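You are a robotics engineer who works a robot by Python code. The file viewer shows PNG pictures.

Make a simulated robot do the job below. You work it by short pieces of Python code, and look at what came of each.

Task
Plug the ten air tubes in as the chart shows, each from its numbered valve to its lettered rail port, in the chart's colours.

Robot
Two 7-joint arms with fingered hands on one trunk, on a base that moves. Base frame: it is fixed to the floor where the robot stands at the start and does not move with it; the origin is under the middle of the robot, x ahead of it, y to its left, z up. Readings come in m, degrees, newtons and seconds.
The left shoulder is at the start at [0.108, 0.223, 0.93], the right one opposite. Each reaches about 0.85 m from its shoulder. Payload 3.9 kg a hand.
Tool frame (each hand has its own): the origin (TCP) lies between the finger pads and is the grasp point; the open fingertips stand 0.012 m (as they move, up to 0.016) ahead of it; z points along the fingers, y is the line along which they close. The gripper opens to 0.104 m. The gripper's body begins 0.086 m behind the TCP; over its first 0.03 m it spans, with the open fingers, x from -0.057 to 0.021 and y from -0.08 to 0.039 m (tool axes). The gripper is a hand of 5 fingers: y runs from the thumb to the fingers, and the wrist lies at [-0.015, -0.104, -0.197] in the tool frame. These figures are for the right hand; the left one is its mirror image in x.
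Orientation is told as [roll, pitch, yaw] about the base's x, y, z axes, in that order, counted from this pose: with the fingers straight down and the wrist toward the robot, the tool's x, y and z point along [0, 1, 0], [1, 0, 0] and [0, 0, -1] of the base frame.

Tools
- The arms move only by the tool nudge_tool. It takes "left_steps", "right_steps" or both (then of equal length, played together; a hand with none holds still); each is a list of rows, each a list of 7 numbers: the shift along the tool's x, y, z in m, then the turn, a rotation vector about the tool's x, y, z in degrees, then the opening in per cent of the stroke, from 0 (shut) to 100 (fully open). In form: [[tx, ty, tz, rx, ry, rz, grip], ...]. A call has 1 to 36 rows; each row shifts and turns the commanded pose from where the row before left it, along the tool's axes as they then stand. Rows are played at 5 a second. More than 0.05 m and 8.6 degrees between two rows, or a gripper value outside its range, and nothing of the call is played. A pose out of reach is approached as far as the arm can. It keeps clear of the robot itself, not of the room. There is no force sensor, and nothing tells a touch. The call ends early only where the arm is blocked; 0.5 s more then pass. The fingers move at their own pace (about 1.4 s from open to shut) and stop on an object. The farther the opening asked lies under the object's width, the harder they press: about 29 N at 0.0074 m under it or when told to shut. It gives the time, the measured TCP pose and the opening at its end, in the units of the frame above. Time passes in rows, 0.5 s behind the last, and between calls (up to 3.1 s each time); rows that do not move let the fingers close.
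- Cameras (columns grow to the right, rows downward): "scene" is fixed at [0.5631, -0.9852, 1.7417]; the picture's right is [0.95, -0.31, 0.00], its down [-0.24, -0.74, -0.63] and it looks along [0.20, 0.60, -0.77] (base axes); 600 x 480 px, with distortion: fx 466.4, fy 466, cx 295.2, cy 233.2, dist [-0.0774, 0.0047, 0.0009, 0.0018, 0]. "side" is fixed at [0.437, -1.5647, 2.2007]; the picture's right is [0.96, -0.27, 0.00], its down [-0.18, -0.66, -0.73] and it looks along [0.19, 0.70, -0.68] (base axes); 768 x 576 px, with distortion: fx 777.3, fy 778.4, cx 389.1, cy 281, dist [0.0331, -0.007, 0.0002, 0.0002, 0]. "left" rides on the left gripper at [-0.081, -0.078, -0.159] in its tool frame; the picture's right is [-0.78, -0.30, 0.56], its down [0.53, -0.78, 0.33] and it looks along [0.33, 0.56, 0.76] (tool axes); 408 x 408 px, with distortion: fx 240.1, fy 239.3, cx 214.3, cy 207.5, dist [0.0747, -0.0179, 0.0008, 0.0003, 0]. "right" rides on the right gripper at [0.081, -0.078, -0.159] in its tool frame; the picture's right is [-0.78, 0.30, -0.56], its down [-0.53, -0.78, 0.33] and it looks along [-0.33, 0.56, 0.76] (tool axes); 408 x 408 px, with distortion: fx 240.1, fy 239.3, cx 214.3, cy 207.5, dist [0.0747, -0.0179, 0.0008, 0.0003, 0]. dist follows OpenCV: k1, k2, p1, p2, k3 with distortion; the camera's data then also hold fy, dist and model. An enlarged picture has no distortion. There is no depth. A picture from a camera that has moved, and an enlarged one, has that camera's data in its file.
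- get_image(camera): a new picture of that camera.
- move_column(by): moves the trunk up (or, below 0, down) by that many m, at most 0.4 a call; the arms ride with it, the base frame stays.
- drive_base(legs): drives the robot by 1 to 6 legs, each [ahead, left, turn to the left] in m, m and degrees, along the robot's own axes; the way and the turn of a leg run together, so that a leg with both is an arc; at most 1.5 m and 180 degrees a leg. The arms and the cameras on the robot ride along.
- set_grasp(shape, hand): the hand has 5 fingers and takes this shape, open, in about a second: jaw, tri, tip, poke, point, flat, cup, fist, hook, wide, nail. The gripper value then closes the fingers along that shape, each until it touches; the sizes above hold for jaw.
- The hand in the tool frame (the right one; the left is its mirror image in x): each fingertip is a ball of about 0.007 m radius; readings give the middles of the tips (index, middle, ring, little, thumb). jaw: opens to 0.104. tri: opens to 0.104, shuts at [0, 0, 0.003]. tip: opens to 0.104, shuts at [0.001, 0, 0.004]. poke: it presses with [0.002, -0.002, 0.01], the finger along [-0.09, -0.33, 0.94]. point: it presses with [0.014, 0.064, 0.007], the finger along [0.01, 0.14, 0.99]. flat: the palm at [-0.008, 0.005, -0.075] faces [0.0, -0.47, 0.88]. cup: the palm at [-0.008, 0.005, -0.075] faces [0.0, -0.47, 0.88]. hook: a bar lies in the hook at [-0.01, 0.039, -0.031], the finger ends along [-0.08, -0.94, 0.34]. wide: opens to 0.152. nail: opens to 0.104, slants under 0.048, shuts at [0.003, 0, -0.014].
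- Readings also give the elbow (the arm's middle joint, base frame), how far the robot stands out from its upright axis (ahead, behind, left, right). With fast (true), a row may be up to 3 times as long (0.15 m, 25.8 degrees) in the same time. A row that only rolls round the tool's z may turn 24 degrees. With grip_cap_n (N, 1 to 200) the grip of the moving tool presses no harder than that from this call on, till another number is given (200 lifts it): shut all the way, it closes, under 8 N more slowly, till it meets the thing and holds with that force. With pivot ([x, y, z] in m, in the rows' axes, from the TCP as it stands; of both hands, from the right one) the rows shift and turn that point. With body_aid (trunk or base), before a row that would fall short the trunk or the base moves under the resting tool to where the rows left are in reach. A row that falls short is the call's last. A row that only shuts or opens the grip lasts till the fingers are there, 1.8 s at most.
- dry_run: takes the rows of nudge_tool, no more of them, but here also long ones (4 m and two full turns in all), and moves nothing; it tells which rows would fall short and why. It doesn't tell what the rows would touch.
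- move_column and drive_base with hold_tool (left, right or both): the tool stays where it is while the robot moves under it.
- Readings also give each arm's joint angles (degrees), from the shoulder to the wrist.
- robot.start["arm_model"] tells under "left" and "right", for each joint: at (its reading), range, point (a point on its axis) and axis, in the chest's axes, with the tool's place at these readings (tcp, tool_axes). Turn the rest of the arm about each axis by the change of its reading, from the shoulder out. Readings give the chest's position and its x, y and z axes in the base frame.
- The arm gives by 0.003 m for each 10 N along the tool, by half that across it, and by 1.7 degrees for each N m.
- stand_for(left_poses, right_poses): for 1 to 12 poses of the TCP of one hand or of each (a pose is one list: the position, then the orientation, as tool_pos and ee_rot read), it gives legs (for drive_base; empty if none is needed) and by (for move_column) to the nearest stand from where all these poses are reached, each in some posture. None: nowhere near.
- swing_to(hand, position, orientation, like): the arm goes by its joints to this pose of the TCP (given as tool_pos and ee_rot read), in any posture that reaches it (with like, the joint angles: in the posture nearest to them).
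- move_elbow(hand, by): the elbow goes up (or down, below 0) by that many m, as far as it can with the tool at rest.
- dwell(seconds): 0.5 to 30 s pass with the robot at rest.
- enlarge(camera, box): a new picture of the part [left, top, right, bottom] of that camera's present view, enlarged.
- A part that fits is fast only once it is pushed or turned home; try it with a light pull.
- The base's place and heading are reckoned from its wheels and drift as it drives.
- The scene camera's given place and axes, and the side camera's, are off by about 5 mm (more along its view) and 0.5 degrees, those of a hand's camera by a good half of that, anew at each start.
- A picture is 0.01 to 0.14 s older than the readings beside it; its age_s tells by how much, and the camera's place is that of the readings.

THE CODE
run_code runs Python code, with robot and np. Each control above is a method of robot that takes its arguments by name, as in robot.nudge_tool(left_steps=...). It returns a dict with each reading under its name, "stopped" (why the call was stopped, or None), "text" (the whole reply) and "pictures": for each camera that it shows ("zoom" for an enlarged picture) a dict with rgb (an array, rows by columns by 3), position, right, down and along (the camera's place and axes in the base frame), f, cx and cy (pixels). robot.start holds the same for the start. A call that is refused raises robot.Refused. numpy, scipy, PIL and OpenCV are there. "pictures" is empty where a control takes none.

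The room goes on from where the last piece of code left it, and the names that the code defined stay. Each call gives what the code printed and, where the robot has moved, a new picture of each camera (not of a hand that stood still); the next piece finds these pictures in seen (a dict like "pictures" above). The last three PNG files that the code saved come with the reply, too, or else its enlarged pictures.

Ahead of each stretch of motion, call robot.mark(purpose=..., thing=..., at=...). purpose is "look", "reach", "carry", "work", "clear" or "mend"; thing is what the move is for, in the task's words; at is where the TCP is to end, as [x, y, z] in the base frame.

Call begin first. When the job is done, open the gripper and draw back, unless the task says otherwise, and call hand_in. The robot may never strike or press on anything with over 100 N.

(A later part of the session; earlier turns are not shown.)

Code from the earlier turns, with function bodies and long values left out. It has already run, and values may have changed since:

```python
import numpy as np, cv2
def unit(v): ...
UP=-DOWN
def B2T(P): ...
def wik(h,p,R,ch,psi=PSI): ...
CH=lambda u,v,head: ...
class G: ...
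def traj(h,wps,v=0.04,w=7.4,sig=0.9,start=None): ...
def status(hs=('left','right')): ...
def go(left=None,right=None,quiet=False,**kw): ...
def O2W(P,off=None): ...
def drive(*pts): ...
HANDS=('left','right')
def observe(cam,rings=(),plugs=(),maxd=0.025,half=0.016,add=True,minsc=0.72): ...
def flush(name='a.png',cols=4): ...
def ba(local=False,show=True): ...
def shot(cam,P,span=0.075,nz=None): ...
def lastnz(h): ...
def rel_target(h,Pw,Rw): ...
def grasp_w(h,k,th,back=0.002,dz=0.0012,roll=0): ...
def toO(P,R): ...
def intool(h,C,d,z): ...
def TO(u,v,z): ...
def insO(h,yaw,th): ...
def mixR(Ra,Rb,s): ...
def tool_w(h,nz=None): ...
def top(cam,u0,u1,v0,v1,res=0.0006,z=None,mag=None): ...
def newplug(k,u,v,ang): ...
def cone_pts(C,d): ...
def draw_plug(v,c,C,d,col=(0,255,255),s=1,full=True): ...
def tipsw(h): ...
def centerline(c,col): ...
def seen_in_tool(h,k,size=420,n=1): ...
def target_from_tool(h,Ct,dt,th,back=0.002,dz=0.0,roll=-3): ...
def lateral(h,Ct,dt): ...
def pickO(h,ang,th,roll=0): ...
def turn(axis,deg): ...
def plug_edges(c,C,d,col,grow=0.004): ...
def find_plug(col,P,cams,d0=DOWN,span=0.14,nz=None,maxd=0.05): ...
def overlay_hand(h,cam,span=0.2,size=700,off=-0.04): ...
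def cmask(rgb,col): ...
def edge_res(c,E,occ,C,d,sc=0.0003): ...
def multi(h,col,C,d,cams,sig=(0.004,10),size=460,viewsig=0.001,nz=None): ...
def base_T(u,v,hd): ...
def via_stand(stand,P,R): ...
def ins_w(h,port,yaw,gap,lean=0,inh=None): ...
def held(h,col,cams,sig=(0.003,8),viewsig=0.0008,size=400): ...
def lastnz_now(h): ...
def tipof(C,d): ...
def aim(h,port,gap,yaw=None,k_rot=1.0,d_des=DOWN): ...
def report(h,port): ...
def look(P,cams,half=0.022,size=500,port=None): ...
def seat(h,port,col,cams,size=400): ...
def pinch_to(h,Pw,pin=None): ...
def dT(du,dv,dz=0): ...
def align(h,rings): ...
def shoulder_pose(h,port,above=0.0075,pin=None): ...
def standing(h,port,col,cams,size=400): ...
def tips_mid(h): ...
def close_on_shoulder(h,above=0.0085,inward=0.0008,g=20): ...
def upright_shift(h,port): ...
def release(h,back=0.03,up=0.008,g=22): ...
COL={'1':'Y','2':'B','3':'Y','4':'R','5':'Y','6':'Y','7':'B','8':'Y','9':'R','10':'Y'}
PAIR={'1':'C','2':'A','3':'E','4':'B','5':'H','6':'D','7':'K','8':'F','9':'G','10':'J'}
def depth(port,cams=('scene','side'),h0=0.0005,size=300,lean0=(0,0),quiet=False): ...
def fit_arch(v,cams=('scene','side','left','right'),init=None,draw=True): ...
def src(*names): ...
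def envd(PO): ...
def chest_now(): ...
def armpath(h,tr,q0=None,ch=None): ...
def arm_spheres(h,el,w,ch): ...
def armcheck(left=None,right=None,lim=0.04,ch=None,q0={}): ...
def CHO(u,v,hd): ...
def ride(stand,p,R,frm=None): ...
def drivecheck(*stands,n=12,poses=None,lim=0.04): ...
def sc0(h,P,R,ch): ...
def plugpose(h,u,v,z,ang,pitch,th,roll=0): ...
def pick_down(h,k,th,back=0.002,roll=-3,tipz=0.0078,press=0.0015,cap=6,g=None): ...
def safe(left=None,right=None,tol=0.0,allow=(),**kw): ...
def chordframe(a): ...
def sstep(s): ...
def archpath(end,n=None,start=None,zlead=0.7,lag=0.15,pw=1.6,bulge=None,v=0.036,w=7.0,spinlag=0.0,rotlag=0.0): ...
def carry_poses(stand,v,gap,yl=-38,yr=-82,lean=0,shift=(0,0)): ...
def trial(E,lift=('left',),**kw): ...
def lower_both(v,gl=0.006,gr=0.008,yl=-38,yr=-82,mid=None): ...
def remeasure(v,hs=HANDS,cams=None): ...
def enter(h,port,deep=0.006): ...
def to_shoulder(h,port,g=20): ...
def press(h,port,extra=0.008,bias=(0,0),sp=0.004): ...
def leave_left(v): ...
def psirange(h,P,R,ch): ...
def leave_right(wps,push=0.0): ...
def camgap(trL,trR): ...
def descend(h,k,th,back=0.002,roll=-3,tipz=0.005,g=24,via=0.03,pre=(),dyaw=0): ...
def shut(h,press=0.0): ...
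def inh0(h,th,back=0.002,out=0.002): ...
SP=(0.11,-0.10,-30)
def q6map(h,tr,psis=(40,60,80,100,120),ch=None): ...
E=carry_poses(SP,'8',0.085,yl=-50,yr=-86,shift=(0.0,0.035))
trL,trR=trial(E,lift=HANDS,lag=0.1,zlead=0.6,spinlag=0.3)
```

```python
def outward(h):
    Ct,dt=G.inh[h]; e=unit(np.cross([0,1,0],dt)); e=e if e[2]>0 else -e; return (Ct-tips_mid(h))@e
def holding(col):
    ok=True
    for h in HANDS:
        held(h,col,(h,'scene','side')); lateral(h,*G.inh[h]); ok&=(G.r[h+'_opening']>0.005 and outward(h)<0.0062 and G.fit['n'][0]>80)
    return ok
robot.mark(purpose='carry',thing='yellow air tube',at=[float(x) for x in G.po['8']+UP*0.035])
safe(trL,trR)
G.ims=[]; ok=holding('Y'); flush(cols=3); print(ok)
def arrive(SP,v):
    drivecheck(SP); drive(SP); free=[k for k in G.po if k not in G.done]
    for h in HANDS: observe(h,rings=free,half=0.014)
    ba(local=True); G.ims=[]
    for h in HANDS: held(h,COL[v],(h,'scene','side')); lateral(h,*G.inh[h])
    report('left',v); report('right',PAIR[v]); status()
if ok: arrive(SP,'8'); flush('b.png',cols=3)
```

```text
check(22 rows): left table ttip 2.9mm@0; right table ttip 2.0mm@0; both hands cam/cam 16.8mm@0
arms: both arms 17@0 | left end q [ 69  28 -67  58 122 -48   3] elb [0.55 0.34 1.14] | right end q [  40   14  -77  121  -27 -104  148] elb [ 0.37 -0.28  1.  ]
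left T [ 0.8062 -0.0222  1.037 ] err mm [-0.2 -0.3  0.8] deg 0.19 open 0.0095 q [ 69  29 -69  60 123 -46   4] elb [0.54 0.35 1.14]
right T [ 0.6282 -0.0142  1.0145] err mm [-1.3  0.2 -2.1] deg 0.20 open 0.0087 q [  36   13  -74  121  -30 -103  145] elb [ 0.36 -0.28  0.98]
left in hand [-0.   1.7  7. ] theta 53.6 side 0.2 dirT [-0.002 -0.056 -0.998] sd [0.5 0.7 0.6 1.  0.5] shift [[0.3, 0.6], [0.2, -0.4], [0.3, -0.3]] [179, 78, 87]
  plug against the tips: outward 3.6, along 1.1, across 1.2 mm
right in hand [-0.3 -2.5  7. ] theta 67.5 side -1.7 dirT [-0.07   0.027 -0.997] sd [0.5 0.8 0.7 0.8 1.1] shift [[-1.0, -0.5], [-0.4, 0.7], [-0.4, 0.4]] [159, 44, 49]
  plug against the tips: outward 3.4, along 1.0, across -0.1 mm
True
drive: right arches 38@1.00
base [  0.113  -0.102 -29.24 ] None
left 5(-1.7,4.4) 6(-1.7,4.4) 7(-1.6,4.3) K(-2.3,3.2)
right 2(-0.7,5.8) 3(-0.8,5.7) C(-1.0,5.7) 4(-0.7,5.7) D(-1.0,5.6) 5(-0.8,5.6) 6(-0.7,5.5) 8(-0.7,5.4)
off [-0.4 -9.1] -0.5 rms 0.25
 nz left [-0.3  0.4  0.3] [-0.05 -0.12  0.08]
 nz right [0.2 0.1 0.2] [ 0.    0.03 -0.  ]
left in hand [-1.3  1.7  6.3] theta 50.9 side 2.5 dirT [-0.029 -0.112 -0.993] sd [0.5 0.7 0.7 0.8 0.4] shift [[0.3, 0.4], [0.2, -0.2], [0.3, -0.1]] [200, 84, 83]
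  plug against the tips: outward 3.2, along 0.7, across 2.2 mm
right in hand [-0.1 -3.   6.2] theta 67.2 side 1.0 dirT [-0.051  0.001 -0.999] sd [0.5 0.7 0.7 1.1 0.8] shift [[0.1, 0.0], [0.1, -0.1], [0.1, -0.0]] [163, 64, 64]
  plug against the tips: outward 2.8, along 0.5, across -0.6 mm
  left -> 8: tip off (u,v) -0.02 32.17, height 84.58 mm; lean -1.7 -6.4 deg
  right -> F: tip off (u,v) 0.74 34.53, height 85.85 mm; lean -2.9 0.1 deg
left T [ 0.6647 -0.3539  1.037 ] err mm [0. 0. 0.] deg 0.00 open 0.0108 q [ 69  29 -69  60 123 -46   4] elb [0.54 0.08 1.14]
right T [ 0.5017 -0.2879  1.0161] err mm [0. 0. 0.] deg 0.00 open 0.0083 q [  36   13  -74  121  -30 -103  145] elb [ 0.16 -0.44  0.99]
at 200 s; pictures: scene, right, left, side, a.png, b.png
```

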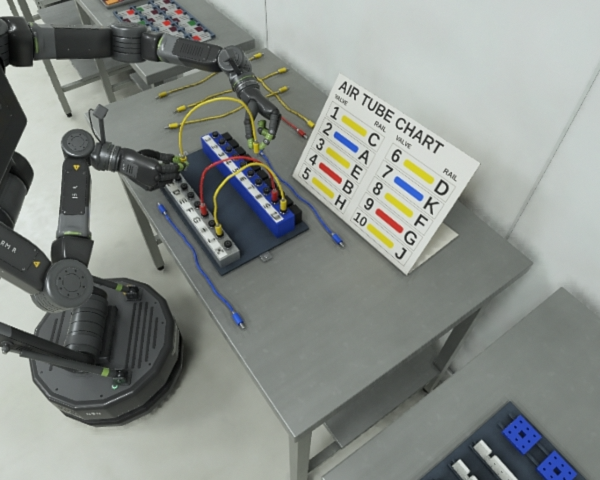

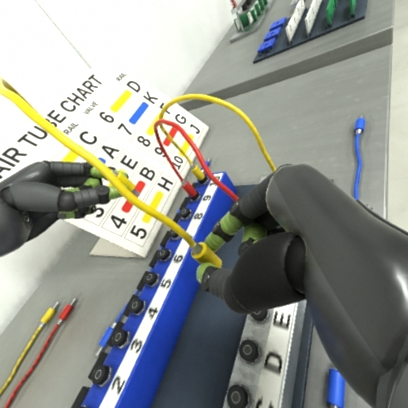

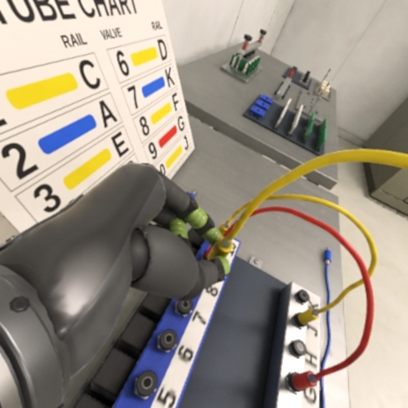

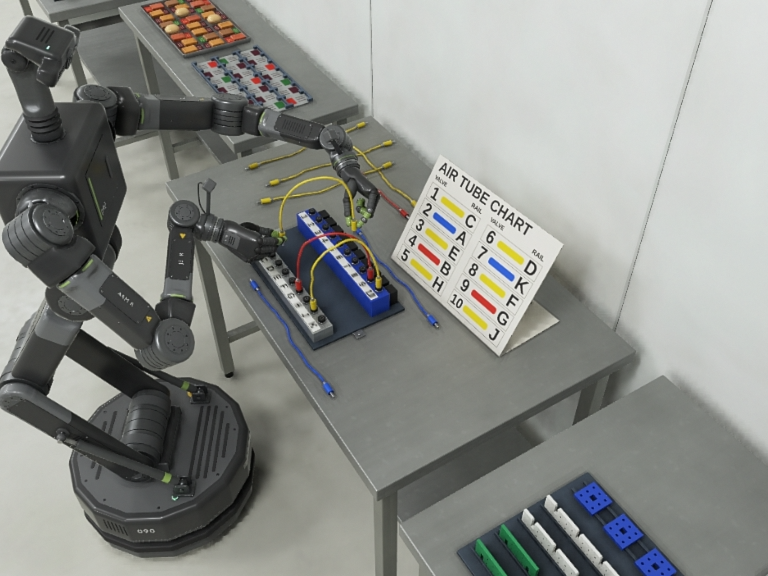

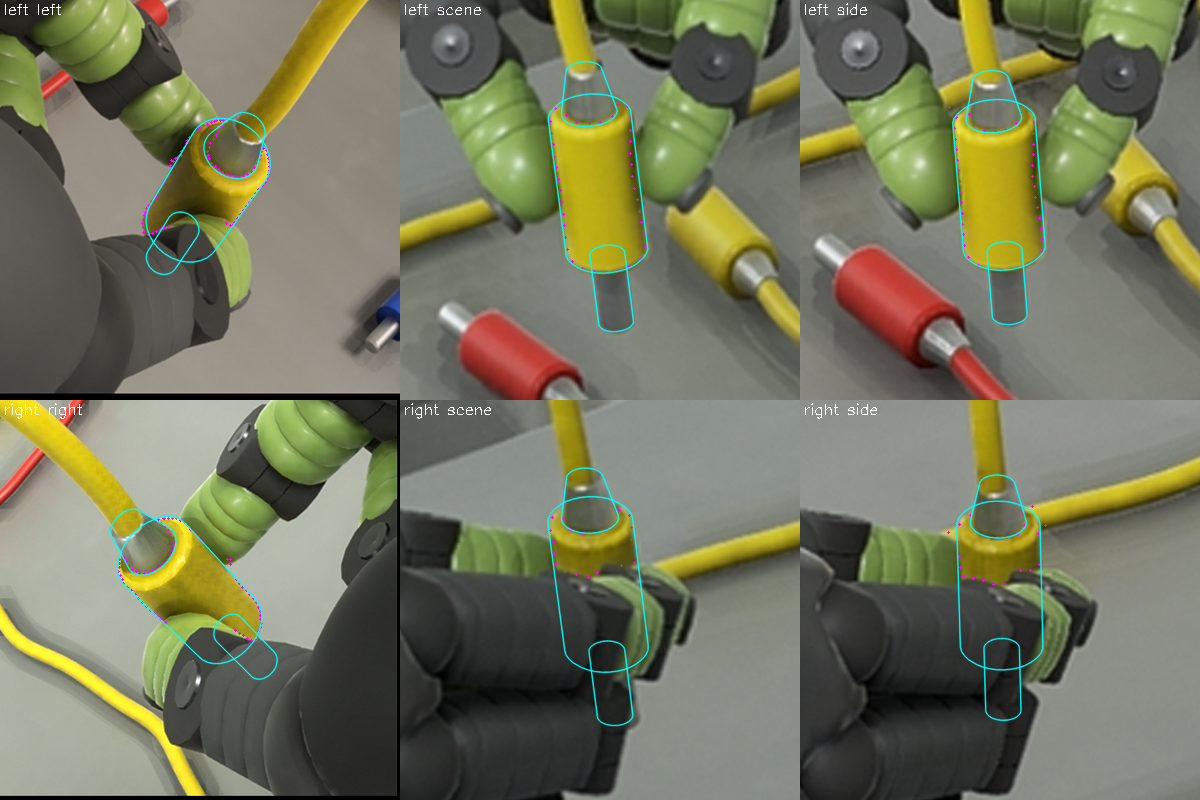

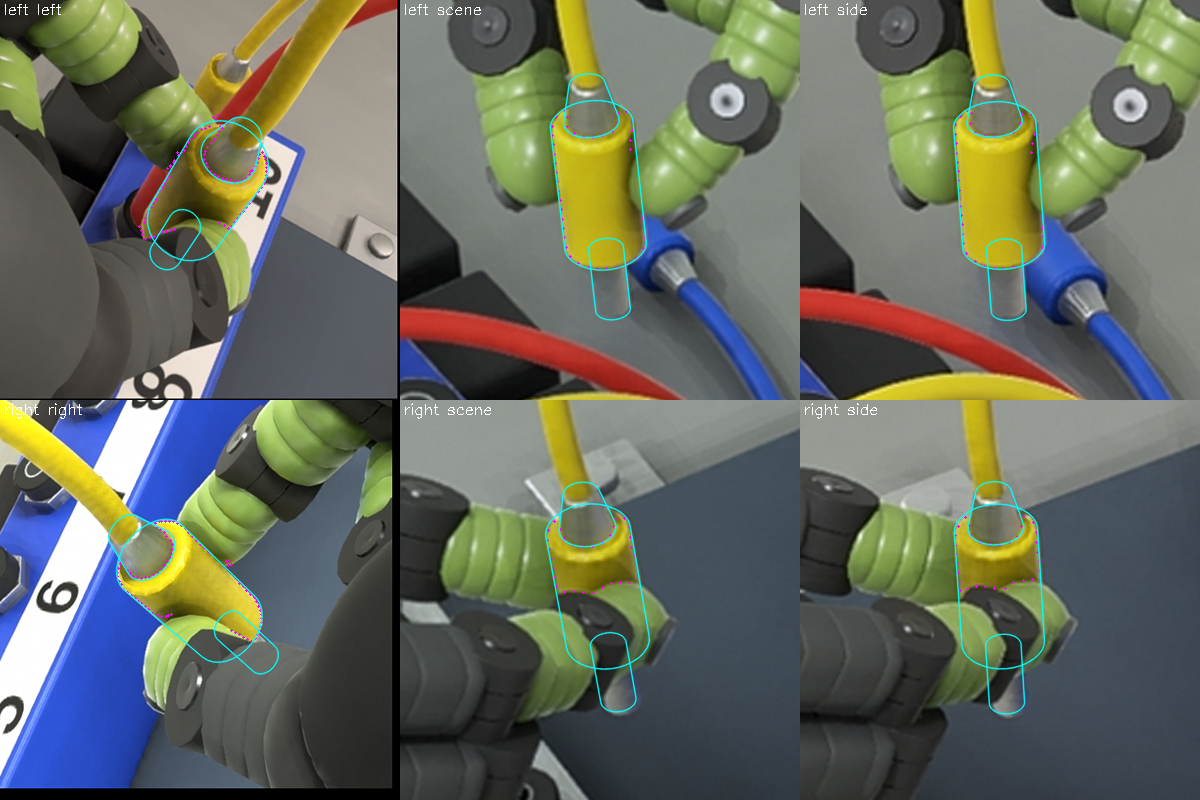

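```python
def lower_both(v,gl=0.006,gr=0.006,yl=-43,yr=-86):
    out=[]
    for h,port,gap,yaw in (('left',v,gl,yl),('right',PAIR[v],gr,yr)):
        P,R=aim(h,port,gap,yaw); p,R0_=G.cmd[h]; hgt=(p-P)[2]
        out.append(traj(h,[(P+UP*0.025+(p-P)*[0.15,0.15,0],R,0,0.028),(P,R,0,0.010)],sig=0.9))
    return out
trL,trR=lower_both('8',yr=-88)
safe(trL,trR)
G.ims=[]
remeasure('8'); flush(cols=4)
```

```text
check(8 rows): right arches idip 10.2mm@7; right ports itip 9.8mm@7; right ports idip 10.4mm@7
arms: clear | left end q [ 68  22 -76  54 116 -37  10] elb [0.53 0.04 1.13] | right end q [ 29  19 -75 112 -38 -90 157] elb [ 0.1  -0.46  0.97]
left T [ 0.6651 -0.3874  0.9592] err mm [ 0.9  1.8 -0. ] deg 0.26 open 0.0109 q [ 67  23 -75  55 114 -37  10] elb [0.53 0.05 1.12]
right T [ 0.4993 -0.3229  0.9356] err mm [-0.2 -0.8 -0.4] deg 0.02 open 0.0083 q [ 24  18 -70 112 -41 -87 153] elb [ 0.09 -0.44  0.96]
left 6(0.7,0.6) K(0.3,-0.1)
right 3(0.7,0.2) 4(0.8,0.1) D(0.2,0.0) 5(0.7,-0.0) E(0.2,-0.1) 6(0.7,-0.1) 7(0.8,-0.2) K(0.1,-0.6)
left in hand [-1.2  1.6  6.4] theta 51.3 side 1.5 dirT [-0.005  0.015 -1.   ] sd [0.5 0.5 0.5 0.7 0.4] shift [[0.4, 0.2], [-0.2, 0.0], [-0.0, -0.2], [0.1, -0.2]] [191, 71, 83, 82]
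  plug against the tips: outward 3.2, along 0.8, across 2.1 mm
  left -> 8: tip off (u,v) 0.06 0.87, height 6.07 mm; lean -0.3 0.8 deg
right in hand [ 0.  -3.2  6.1] theta 67.3 side 0.9 dirT [-0.002  0.002 -1.   ] sd [0.5 0.7 0.7 0.9 0.8] shift [[-0.1, -0.0], [-0.1, 0.0], [0.0, -0.0]] [162, 64, 66]
  plug against the tips: outward 2.7, along 0.3, across -0.8 mm
  right -> F: tip off (u,v) 0.08 -0.31, height 5.74 mm; lean -0.1 0.1 deg
at 202 s; pictures: scene, right, left, side, a.png
```

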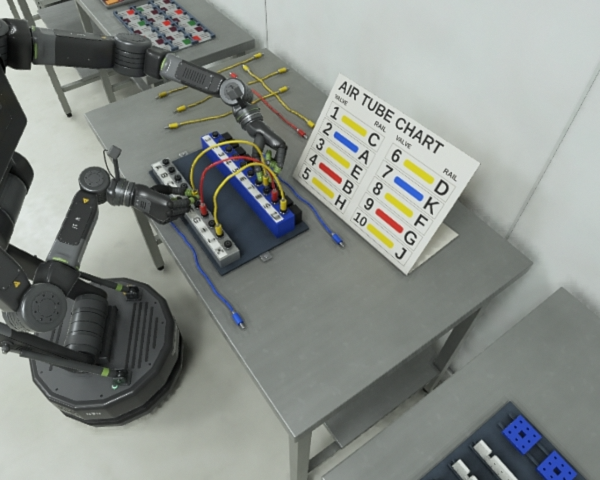

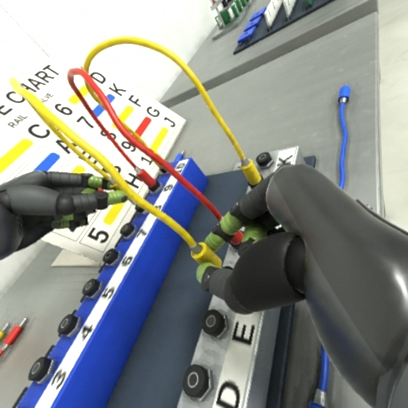

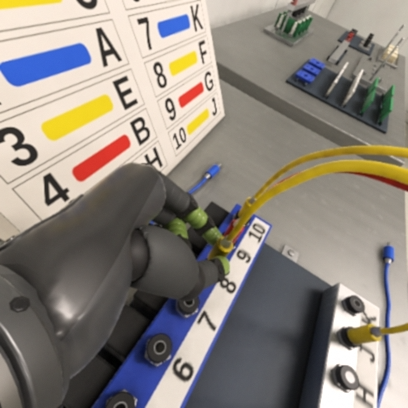

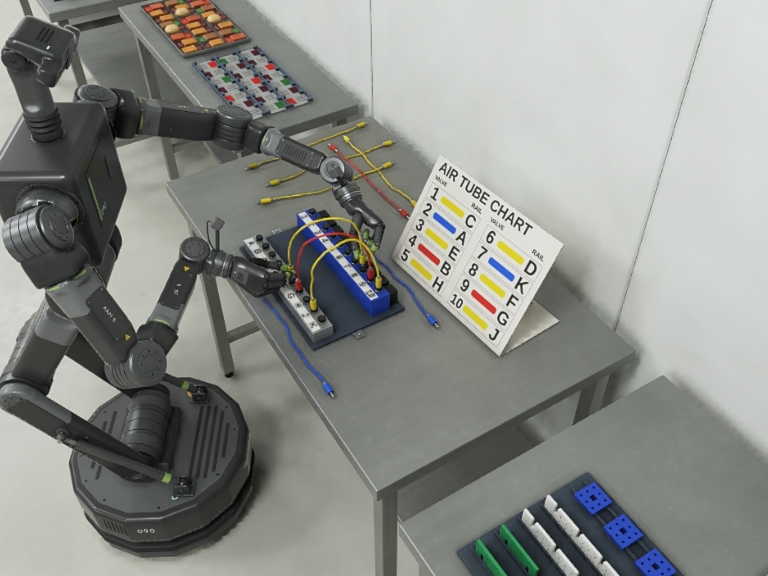

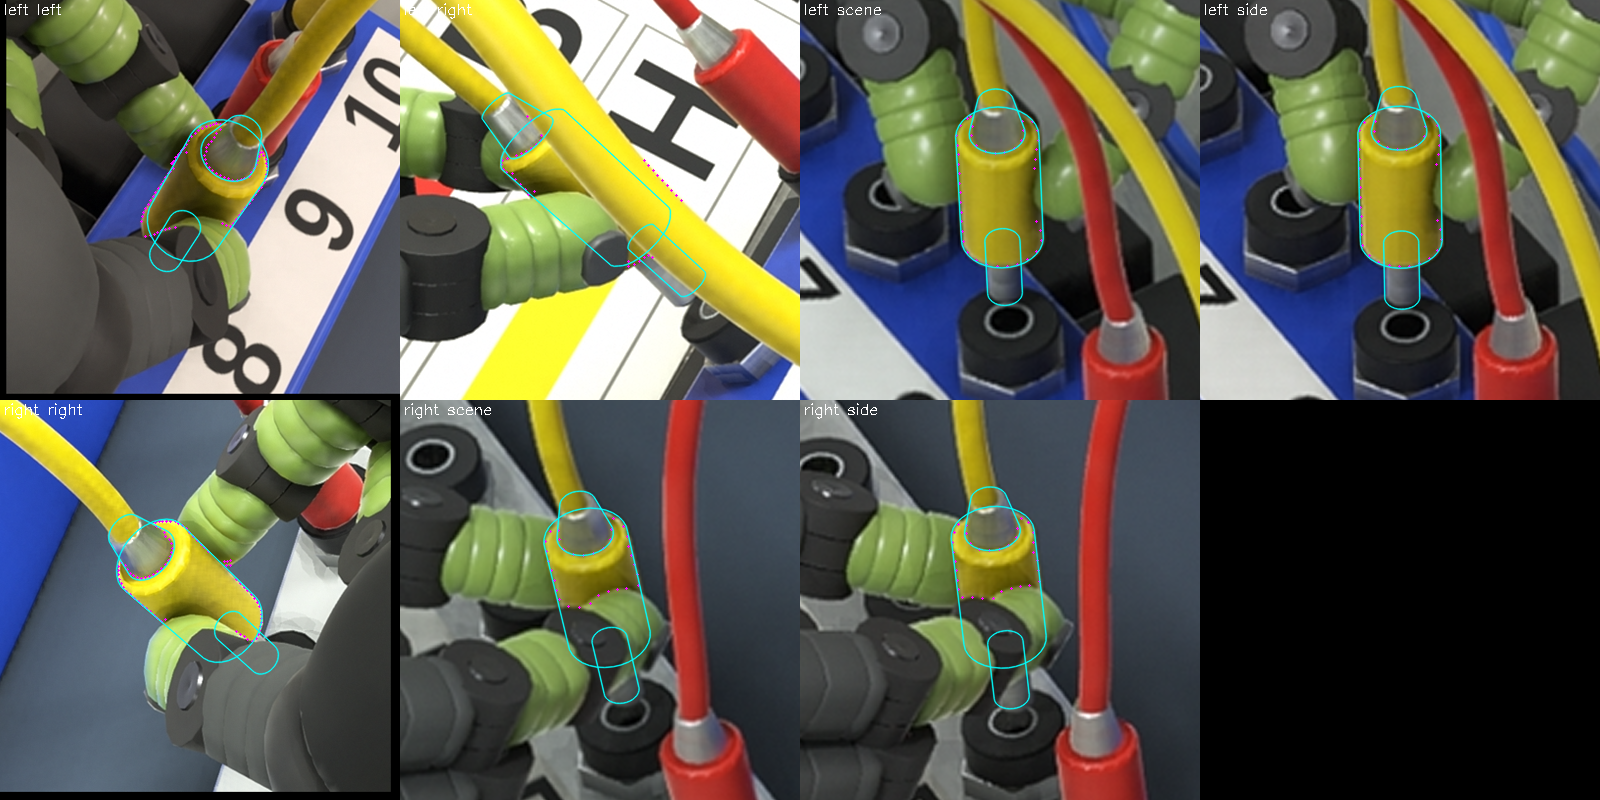

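```python
BIAS={'left':(-0.0004,-0.0005),'right':(0,0)}
def enter(h,port,deep=0.006):
    P,R=aim(h,port,0.002,k_rot=0.7); P=P+dT(*BIAS[h]); return traj(h,[(P,R,0,0.003),(P-UP*(0.002+deep),R,0,0.003)],sig=0.5)
robot.mark(purpose='work',thing='yellow air tube',at=[float(x) for x in G.po['8']+UP*0.025])
trL=enter('left','8'); trR=enter('right','F')
safe(trL,trR,allow=('ports',))
G.ims=[]
remeasure('8',cams={'left':('left','scene','side')}); flush(cols=3)
```

```text
check(6 rows): right ports itip 8.9mm@3; right ports idip 6.3mm@5; right arches idip 10.2mm@0
arms: clear | left end q [ 66  22 -74  52 116 -37   7] elb [0.53 0.03 1.12] | right end q [ 24  18 -70 110 -42 -86 154] elb [ 0.08 -0.44  0.95]
left T [ 0.6628 -0.3903  0.95  ] err mm [-0.2 -0.4  2.8] deg 0.24 open 0.0089 q [ 66  22 -74  53 115 -36   8] elb [0.53 0.04 1.12]
right T [ 0.4991 -0.3216  0.9253] err mm [-0.5  0.1  1. ] deg 0.14 open 0.0096 q [ 24  18 -71 110 -42 -86 155] elb [ 0.09 -0.44  0.95]
left 6(-0.9,-1.7) K(-1.4,-3.8)
right 3(-1.2,-0.6) 4(-1.3,-0.5) D(-0.5,-0.3) 5(-1.3,-0.3) E(-0.6,-0.2) 6(-1.4,-0.2) 7(-1.5,-0.0) K(-0.8,0.3)
left in hand [-2.3  1.   6.5] theta 50.7 side 2.7 dirT [ 0.007 -0.014 -1.   ] sd [0.5 0.2 0.7 0.7 0.4] shift [[0.2, 0.2], [-0.0, -0.1], [0.2, -0.1]] [180, 82, 85]
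  plug against the tips: outward 3.8, along 0.1, across 1.6 mm
  left -> 8: tip off (u,v) -0.84 -1.33, height -2.96 mm; lean 0.4 -0.8 deg
right in hand [ 1.3 -3.7  5.8] theta 68.9 side 4.6 dirT [-0.025 -0.062 -0.998] sd [0.5 0.7 0.7 0.9 0.7] shift [[-0.1, 0.0], [-0.0, 0.2], [-0.1, -0.0]] [168, 63, 63]
  plug against the tips: outward 3.1, along -0.8, across -1.2 mm
  right -> F: tip off (u,v) -0.60 0.02, height -2.59 mm; lean -1.4 -3.6 deg
at 204 s; pictures: scene, right, left, side, a.png
```

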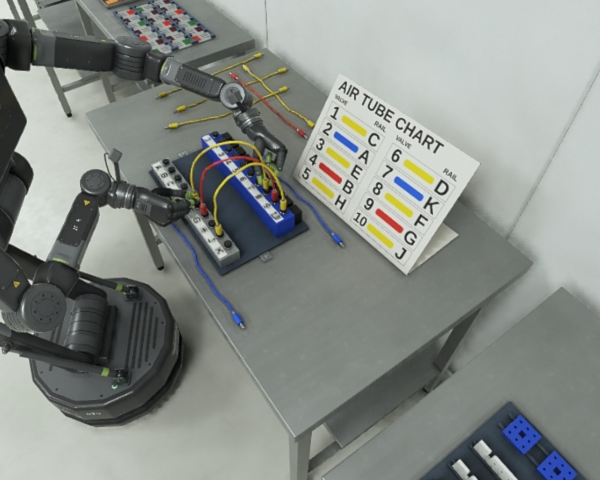

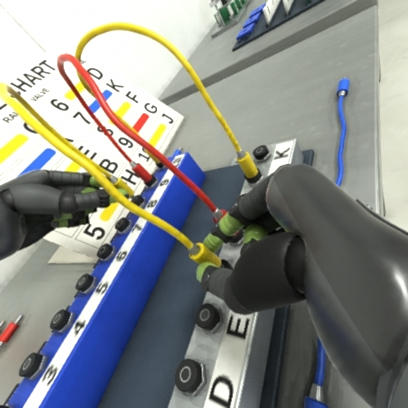

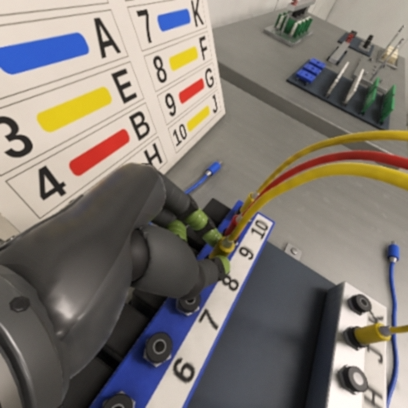

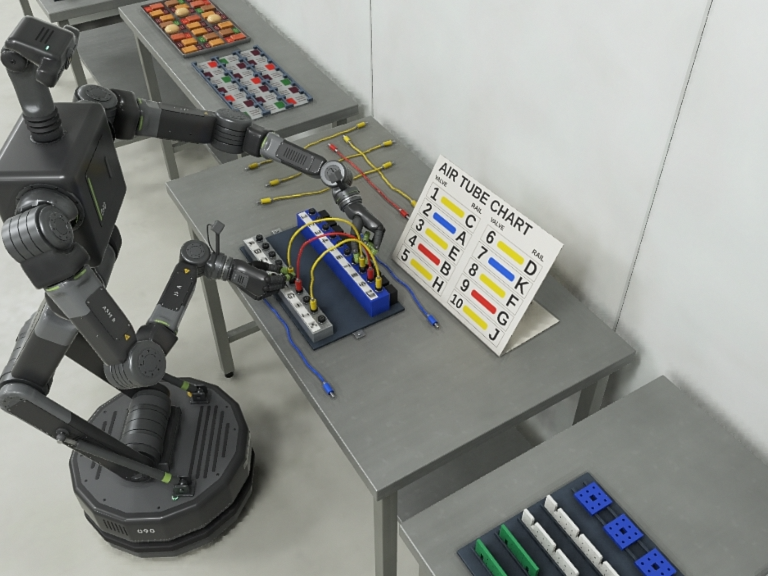

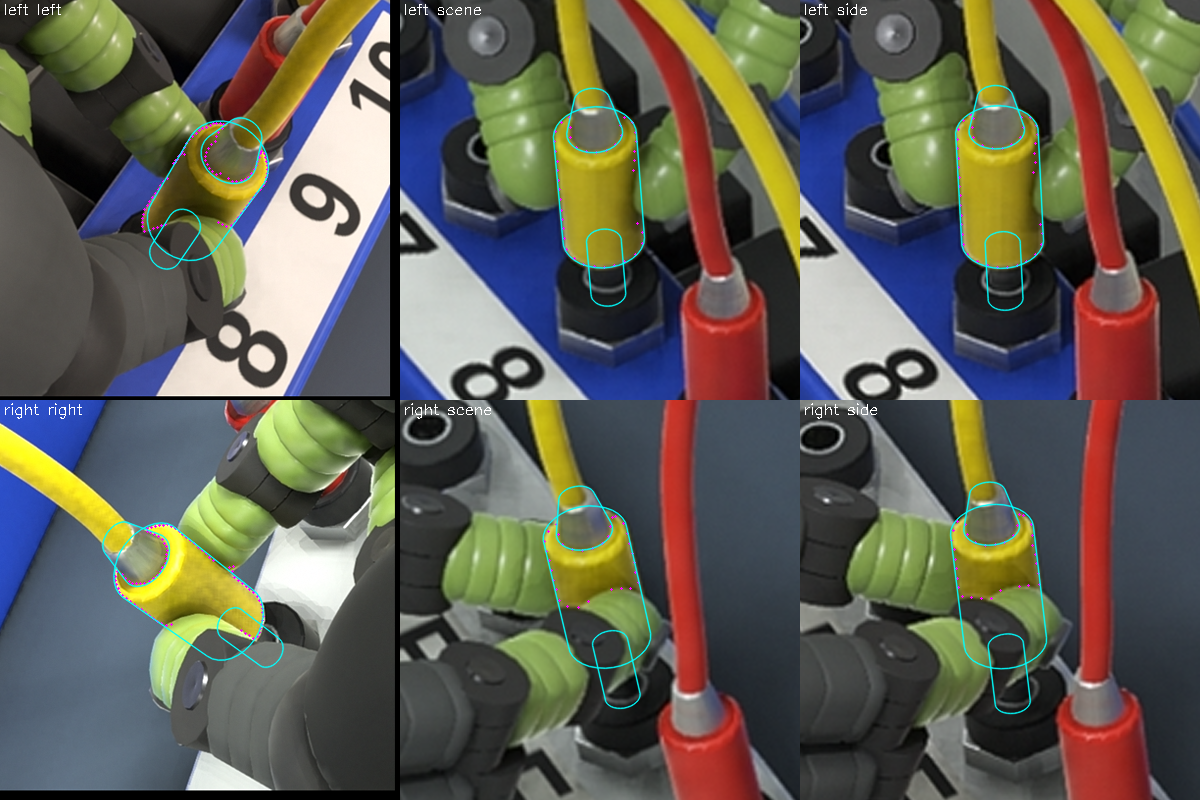

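```python
BIAS['left']=(-0.0006,-0.0009)
def freerings(v=None): return [k for k in G.po if k not in G.done and k not in (v,PAIR.get(v))]
def stands_ok(h,port):
    C,d=G.plug[h]; e=B2T(tipof(C,d)-G.po[port]); return np.hypot(e[0],e[1])<0.0028 and e[2]<-0.0012 and d[2]<-np.cos(np.radians(11))
def home_left(v,extra=0.0085,bias=(-0.0013,0.0005)):
    col=COL[v]; safe(to_shoulder('left',v),allow=('ports','arches'))
    align('left',freerings(v)); standing('left',v,col,('left','scene','side'))
    if not stands_ok('left',v): print('NOT STANDING'); return False
    safe(press('left',v,extra=extra,bias=bias),allow=('ports','arches'),grip_cap_n=12)
    align('left',freerings(v)); depth(v); return True
G.ims=[]; home_left('8'); flush(cols=5)
```

```text
check(7 rows): clear
arms: clear | left end q [ 67  22 -74  54 113 -37  11] elb [0.53 0.04 1.13]
left T [ 0.6604 -0.3958  0.9671] err mm [-0.2 -1.1 -0.9] deg 0.26 open 0.0211 q [ 68  22 -75  56 113 -36  12] elb [0.54 0.04 1.13]
left 6(0.5,-0.8) K(0.3,-1.6)
  left -> 8: tip off (u,v) -0.66 -1.41, height -3.30 mm; lean 2.2 -1.5 deg
  plug against the tips: outward -2.5, along -0.7, across -1.6 mm
   [191, 89, 92] [[0.2, 0.1], [0.0, -0.1], [0.2, -0.0]]
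shift [0.8 0.9 0. ] remaining 9.4
check(10 rows): clear
arms: clear | left end q [ 66  21 -74  53 115 -37   8] elb [0.53 0.03 1.12]
left T [ 0.6637 -0.3934  0.9626] err mm [ 1.8 -0.9  9.7] deg 0.61 open 0.0 q [ 67  22 -74  54 116 -36   9] elb [0.53 0.05 1.12]
left 6(0.8,-2.2) 7(0.8,-2.3) K(0.1,-3.0)
8: sleeve 3.99 mm above the collar, lean 0.9 2.9 [70, 73]
at 210 s; pictures: scene, left, side, a.png
```

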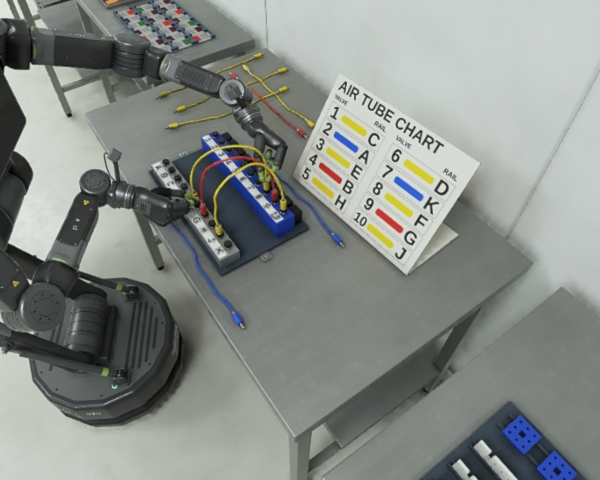

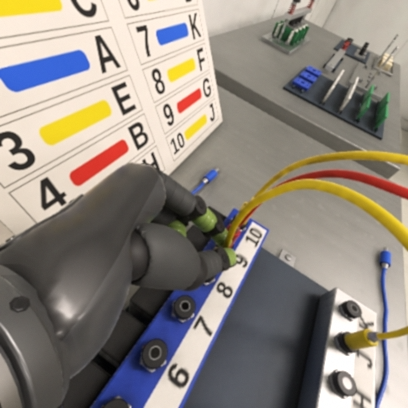

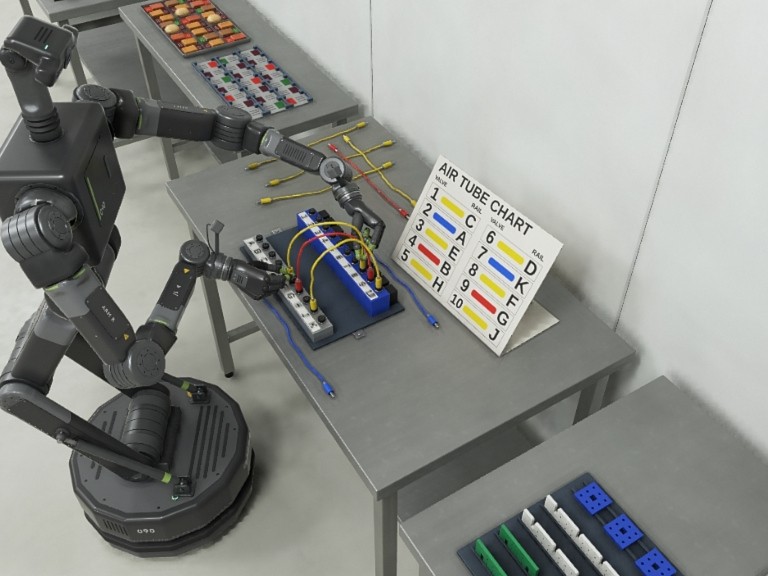

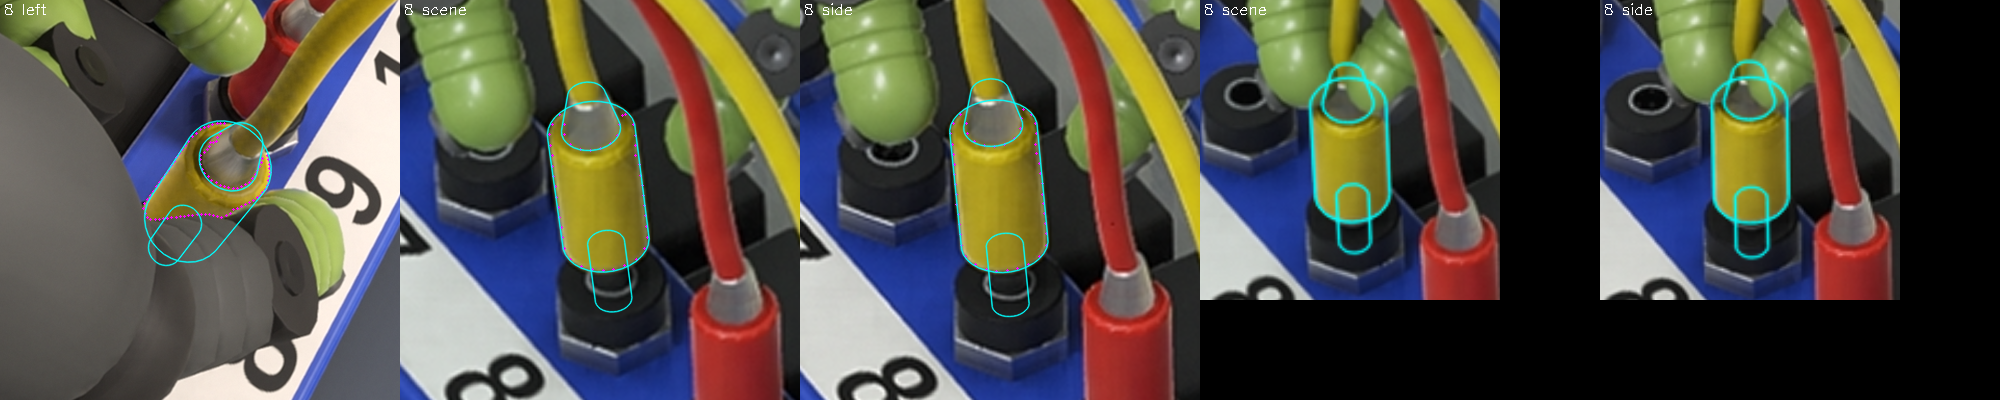

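```python
G.ims=[]
align('right',freerings('8'))
x,l,C,d=depth('8',('right','scene','side'),h0=0.004,size=420)
G.plug['left']=(C,d); seat('left','8','Y',('right','scene','side'))
look(G.po['8']+UP*0.02,('right','left'),half=0.03,size=420); flush()
def tipsrel(h,port):
    p,R=tool_w(h,lastnz_now(h)); ft=G.r[h+'_fingertips']; o=[B2T(p+R@np.array(ft[k])-G.po[port])*1000 for k in (0,4)]
    print('  tips rel port: index',o[0].round(1),'thumb',o[1].round(1),'mid',((o[0]+o[1])/2).round(1),'tcp',(B2T(p-G.po[port])*1000).round(1))
tipsrel('left','8')
```

```text
right 3(-1.1,-0.1) 4(-1.1,-0.0) D(-0.7,-0.0) 5(-1.2,0.0) E(-0.7,-0.1) 6(-1.0,0.1) 7(-1.1,0.2) K(-0.5,-0.2)
8: sleeve 4.54 mm above the collar, lean 1.4 3.8 [94, 70, 73]
8 sleeve front 5.30 mm above the port; axis off [-0.9 -1.9] lean [1.2 3.4] [92, 71, 74]
  tips rel port: index [ 1.4 -8.9 41.2] thumb [-7.7  2.9 39.7] mid [-3.2 -3.  40.4] tcp [ 2.8  2.2 38. ]
at 210 s; pictures: a.png
```

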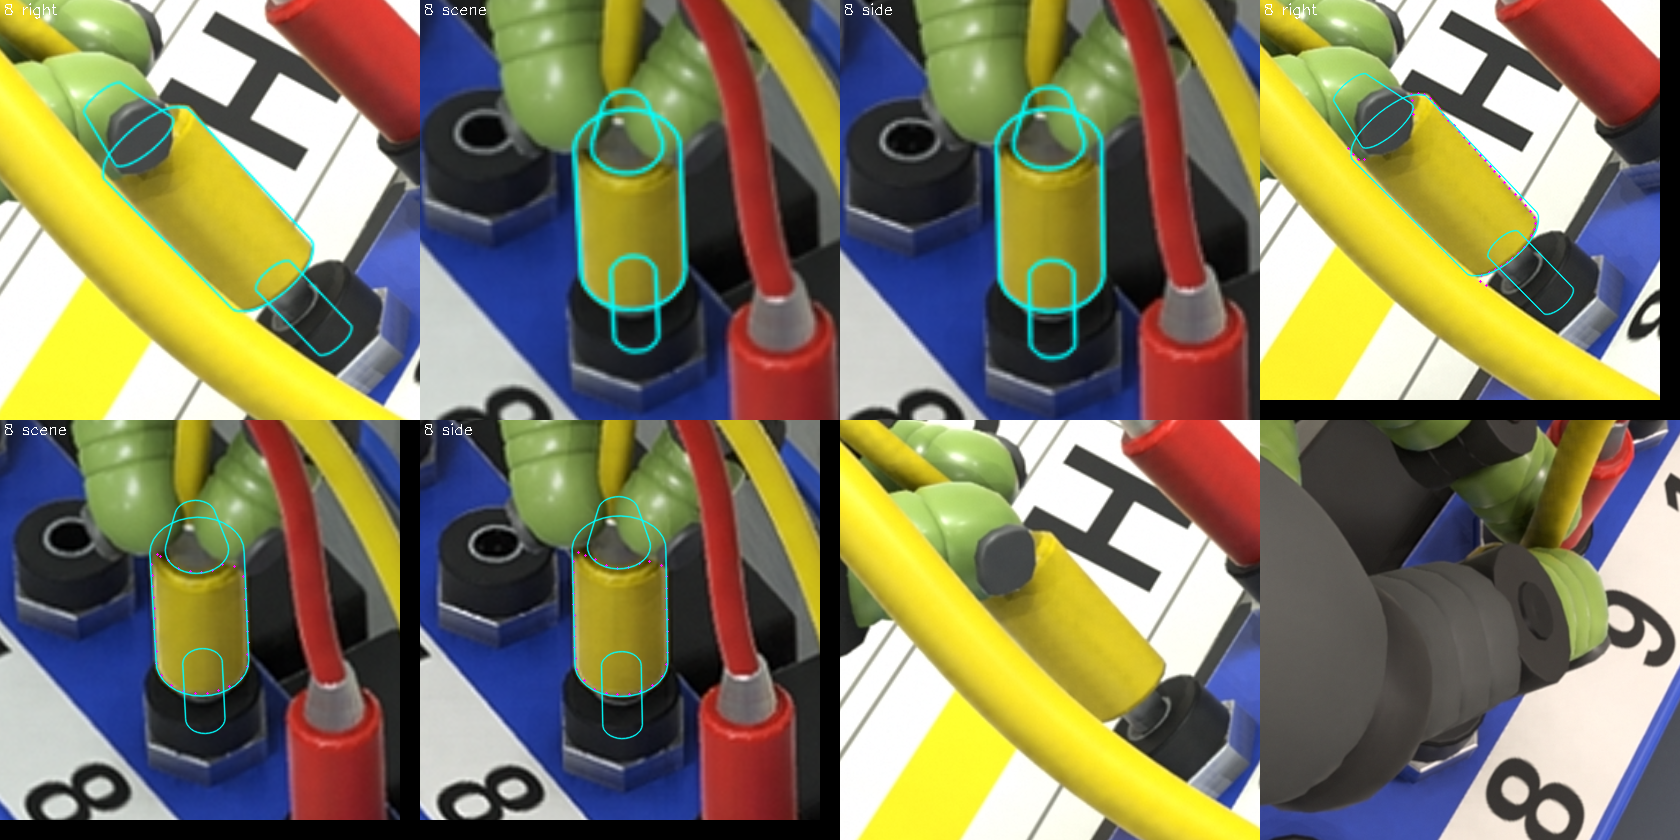

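```python
def ease(h,du,dv,dz):
    p,R=G.cmd[h]; s=dT(du,dv); return [(p+s*0.5,R,0),(p+s,R,0),(p+s-UP*dz*0.5,R,0),(p+s-UP*dz,R,0)]
go(ease('left',0.0012,0.0028,0.002))
G.ims=[]
align('left',freerings('8')); align('right',freerings('8'))
depth('8',('right','scene','side'),h0=0.001,size=400); depth('8'); tipsrel('left','8'); flush(cols=5)
```

```text
left T [ 0.6643 -0.3902  0.9607] err mm [ 1.1 -0.7  9.9] deg 0.58 open 0.0 q [ 67  22 -74  54 116 -36   8] elb [0.53 0.04 1.12]
left 6(-0.2,-0.5) 7(-0.2,-0.6) K(-0.4,-1.0)
right 3(-1.0,-0.0) 4(-0.9,0.0) D(-0.6,0.0) 5(-1.0,0.0) E(-0.5,-0.0) 6(-0.9,0.1) 7(-0.9,0.2) K(-0.4,-0.2)
8: sleeve 2.93 mm above the collar, lean -0.2 1.7 [93, 74, 76]
8: sleeve 2.61 mm above the collar, lean -0.6 0.8 [74, 77]
  tips rel port: index [ 2.3 -7.2 39.8] thumb [-6.1  5.  39.1] mid [-1.9 -1.1 39.5] tcp [ 3.8  4.  36.7]
at 211 s; pictures: scene, side, a.png
```

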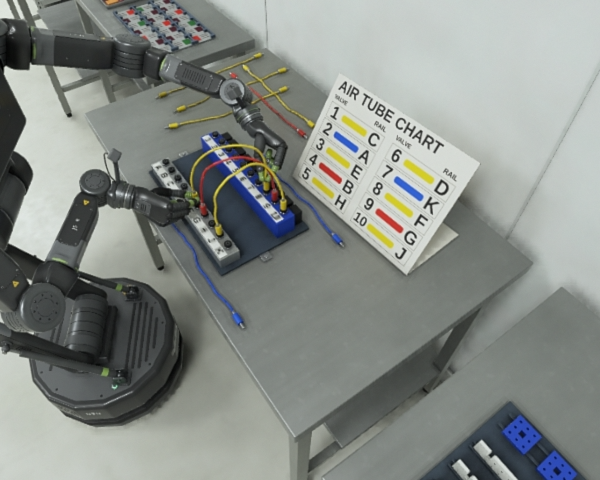

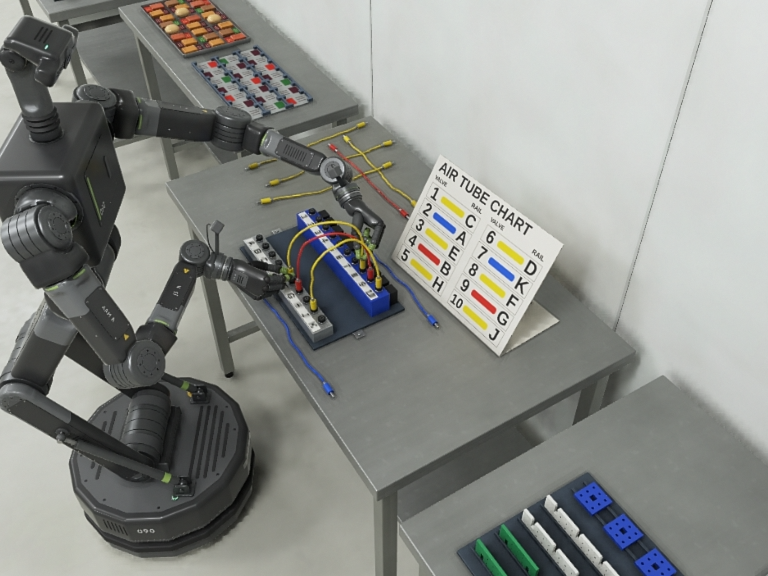

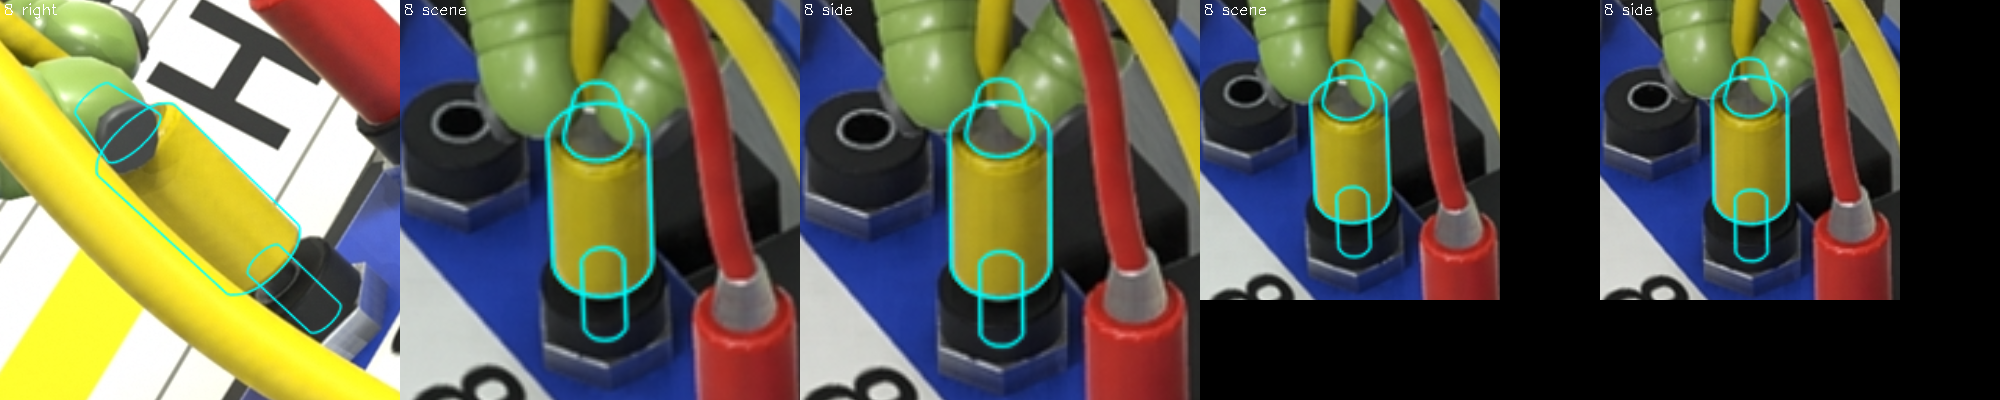

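```python
go(ease('left',0.0,0.0027,0.0015))
G.ims=[]
align('left',freerings('8')); align('right',freerings('8'))
depth('8',('right','scene','side'),h0=0.001,size=400); depth('8'); tipsrel('left','8'); flush(cols=5)
```

```text
left T [ 0.6642 -0.3895  0.9575] err mm [ 1.7 -2.6  8.1] deg 0.40 open 0.0 q [ 66  23 -74  54 115 -36   8] elb [0.53 0.05 1.12]
left 6(0.6,-2.3) 7(0.7,-2.4) K(0.1,-3.8)
right 3(-0.4,1.9) 4(-0.6,1.7) D(-1.0,1.7) 5(-0.6,1.6) E(-1.0,1.5) 6(-0.5,1.5) 7(-0.6,1.4) K(-1.1,1.0)
8: sleeve -1.09 mm above the collar, lean 0.6 -2.2 [96, 78, 80]
8: sleeve -1.27 mm above the collar, lean 0.2 -2.9 [77, 80]
  tips rel port: index [ 2.  -4.7 35.7] thumb [-6.4  7.5 35.1] mid [-2.2  1.4 35.4] tcp [ 3.5  6.4 32.6]
at 212 s; pictures: scene, left, side, a.png
```

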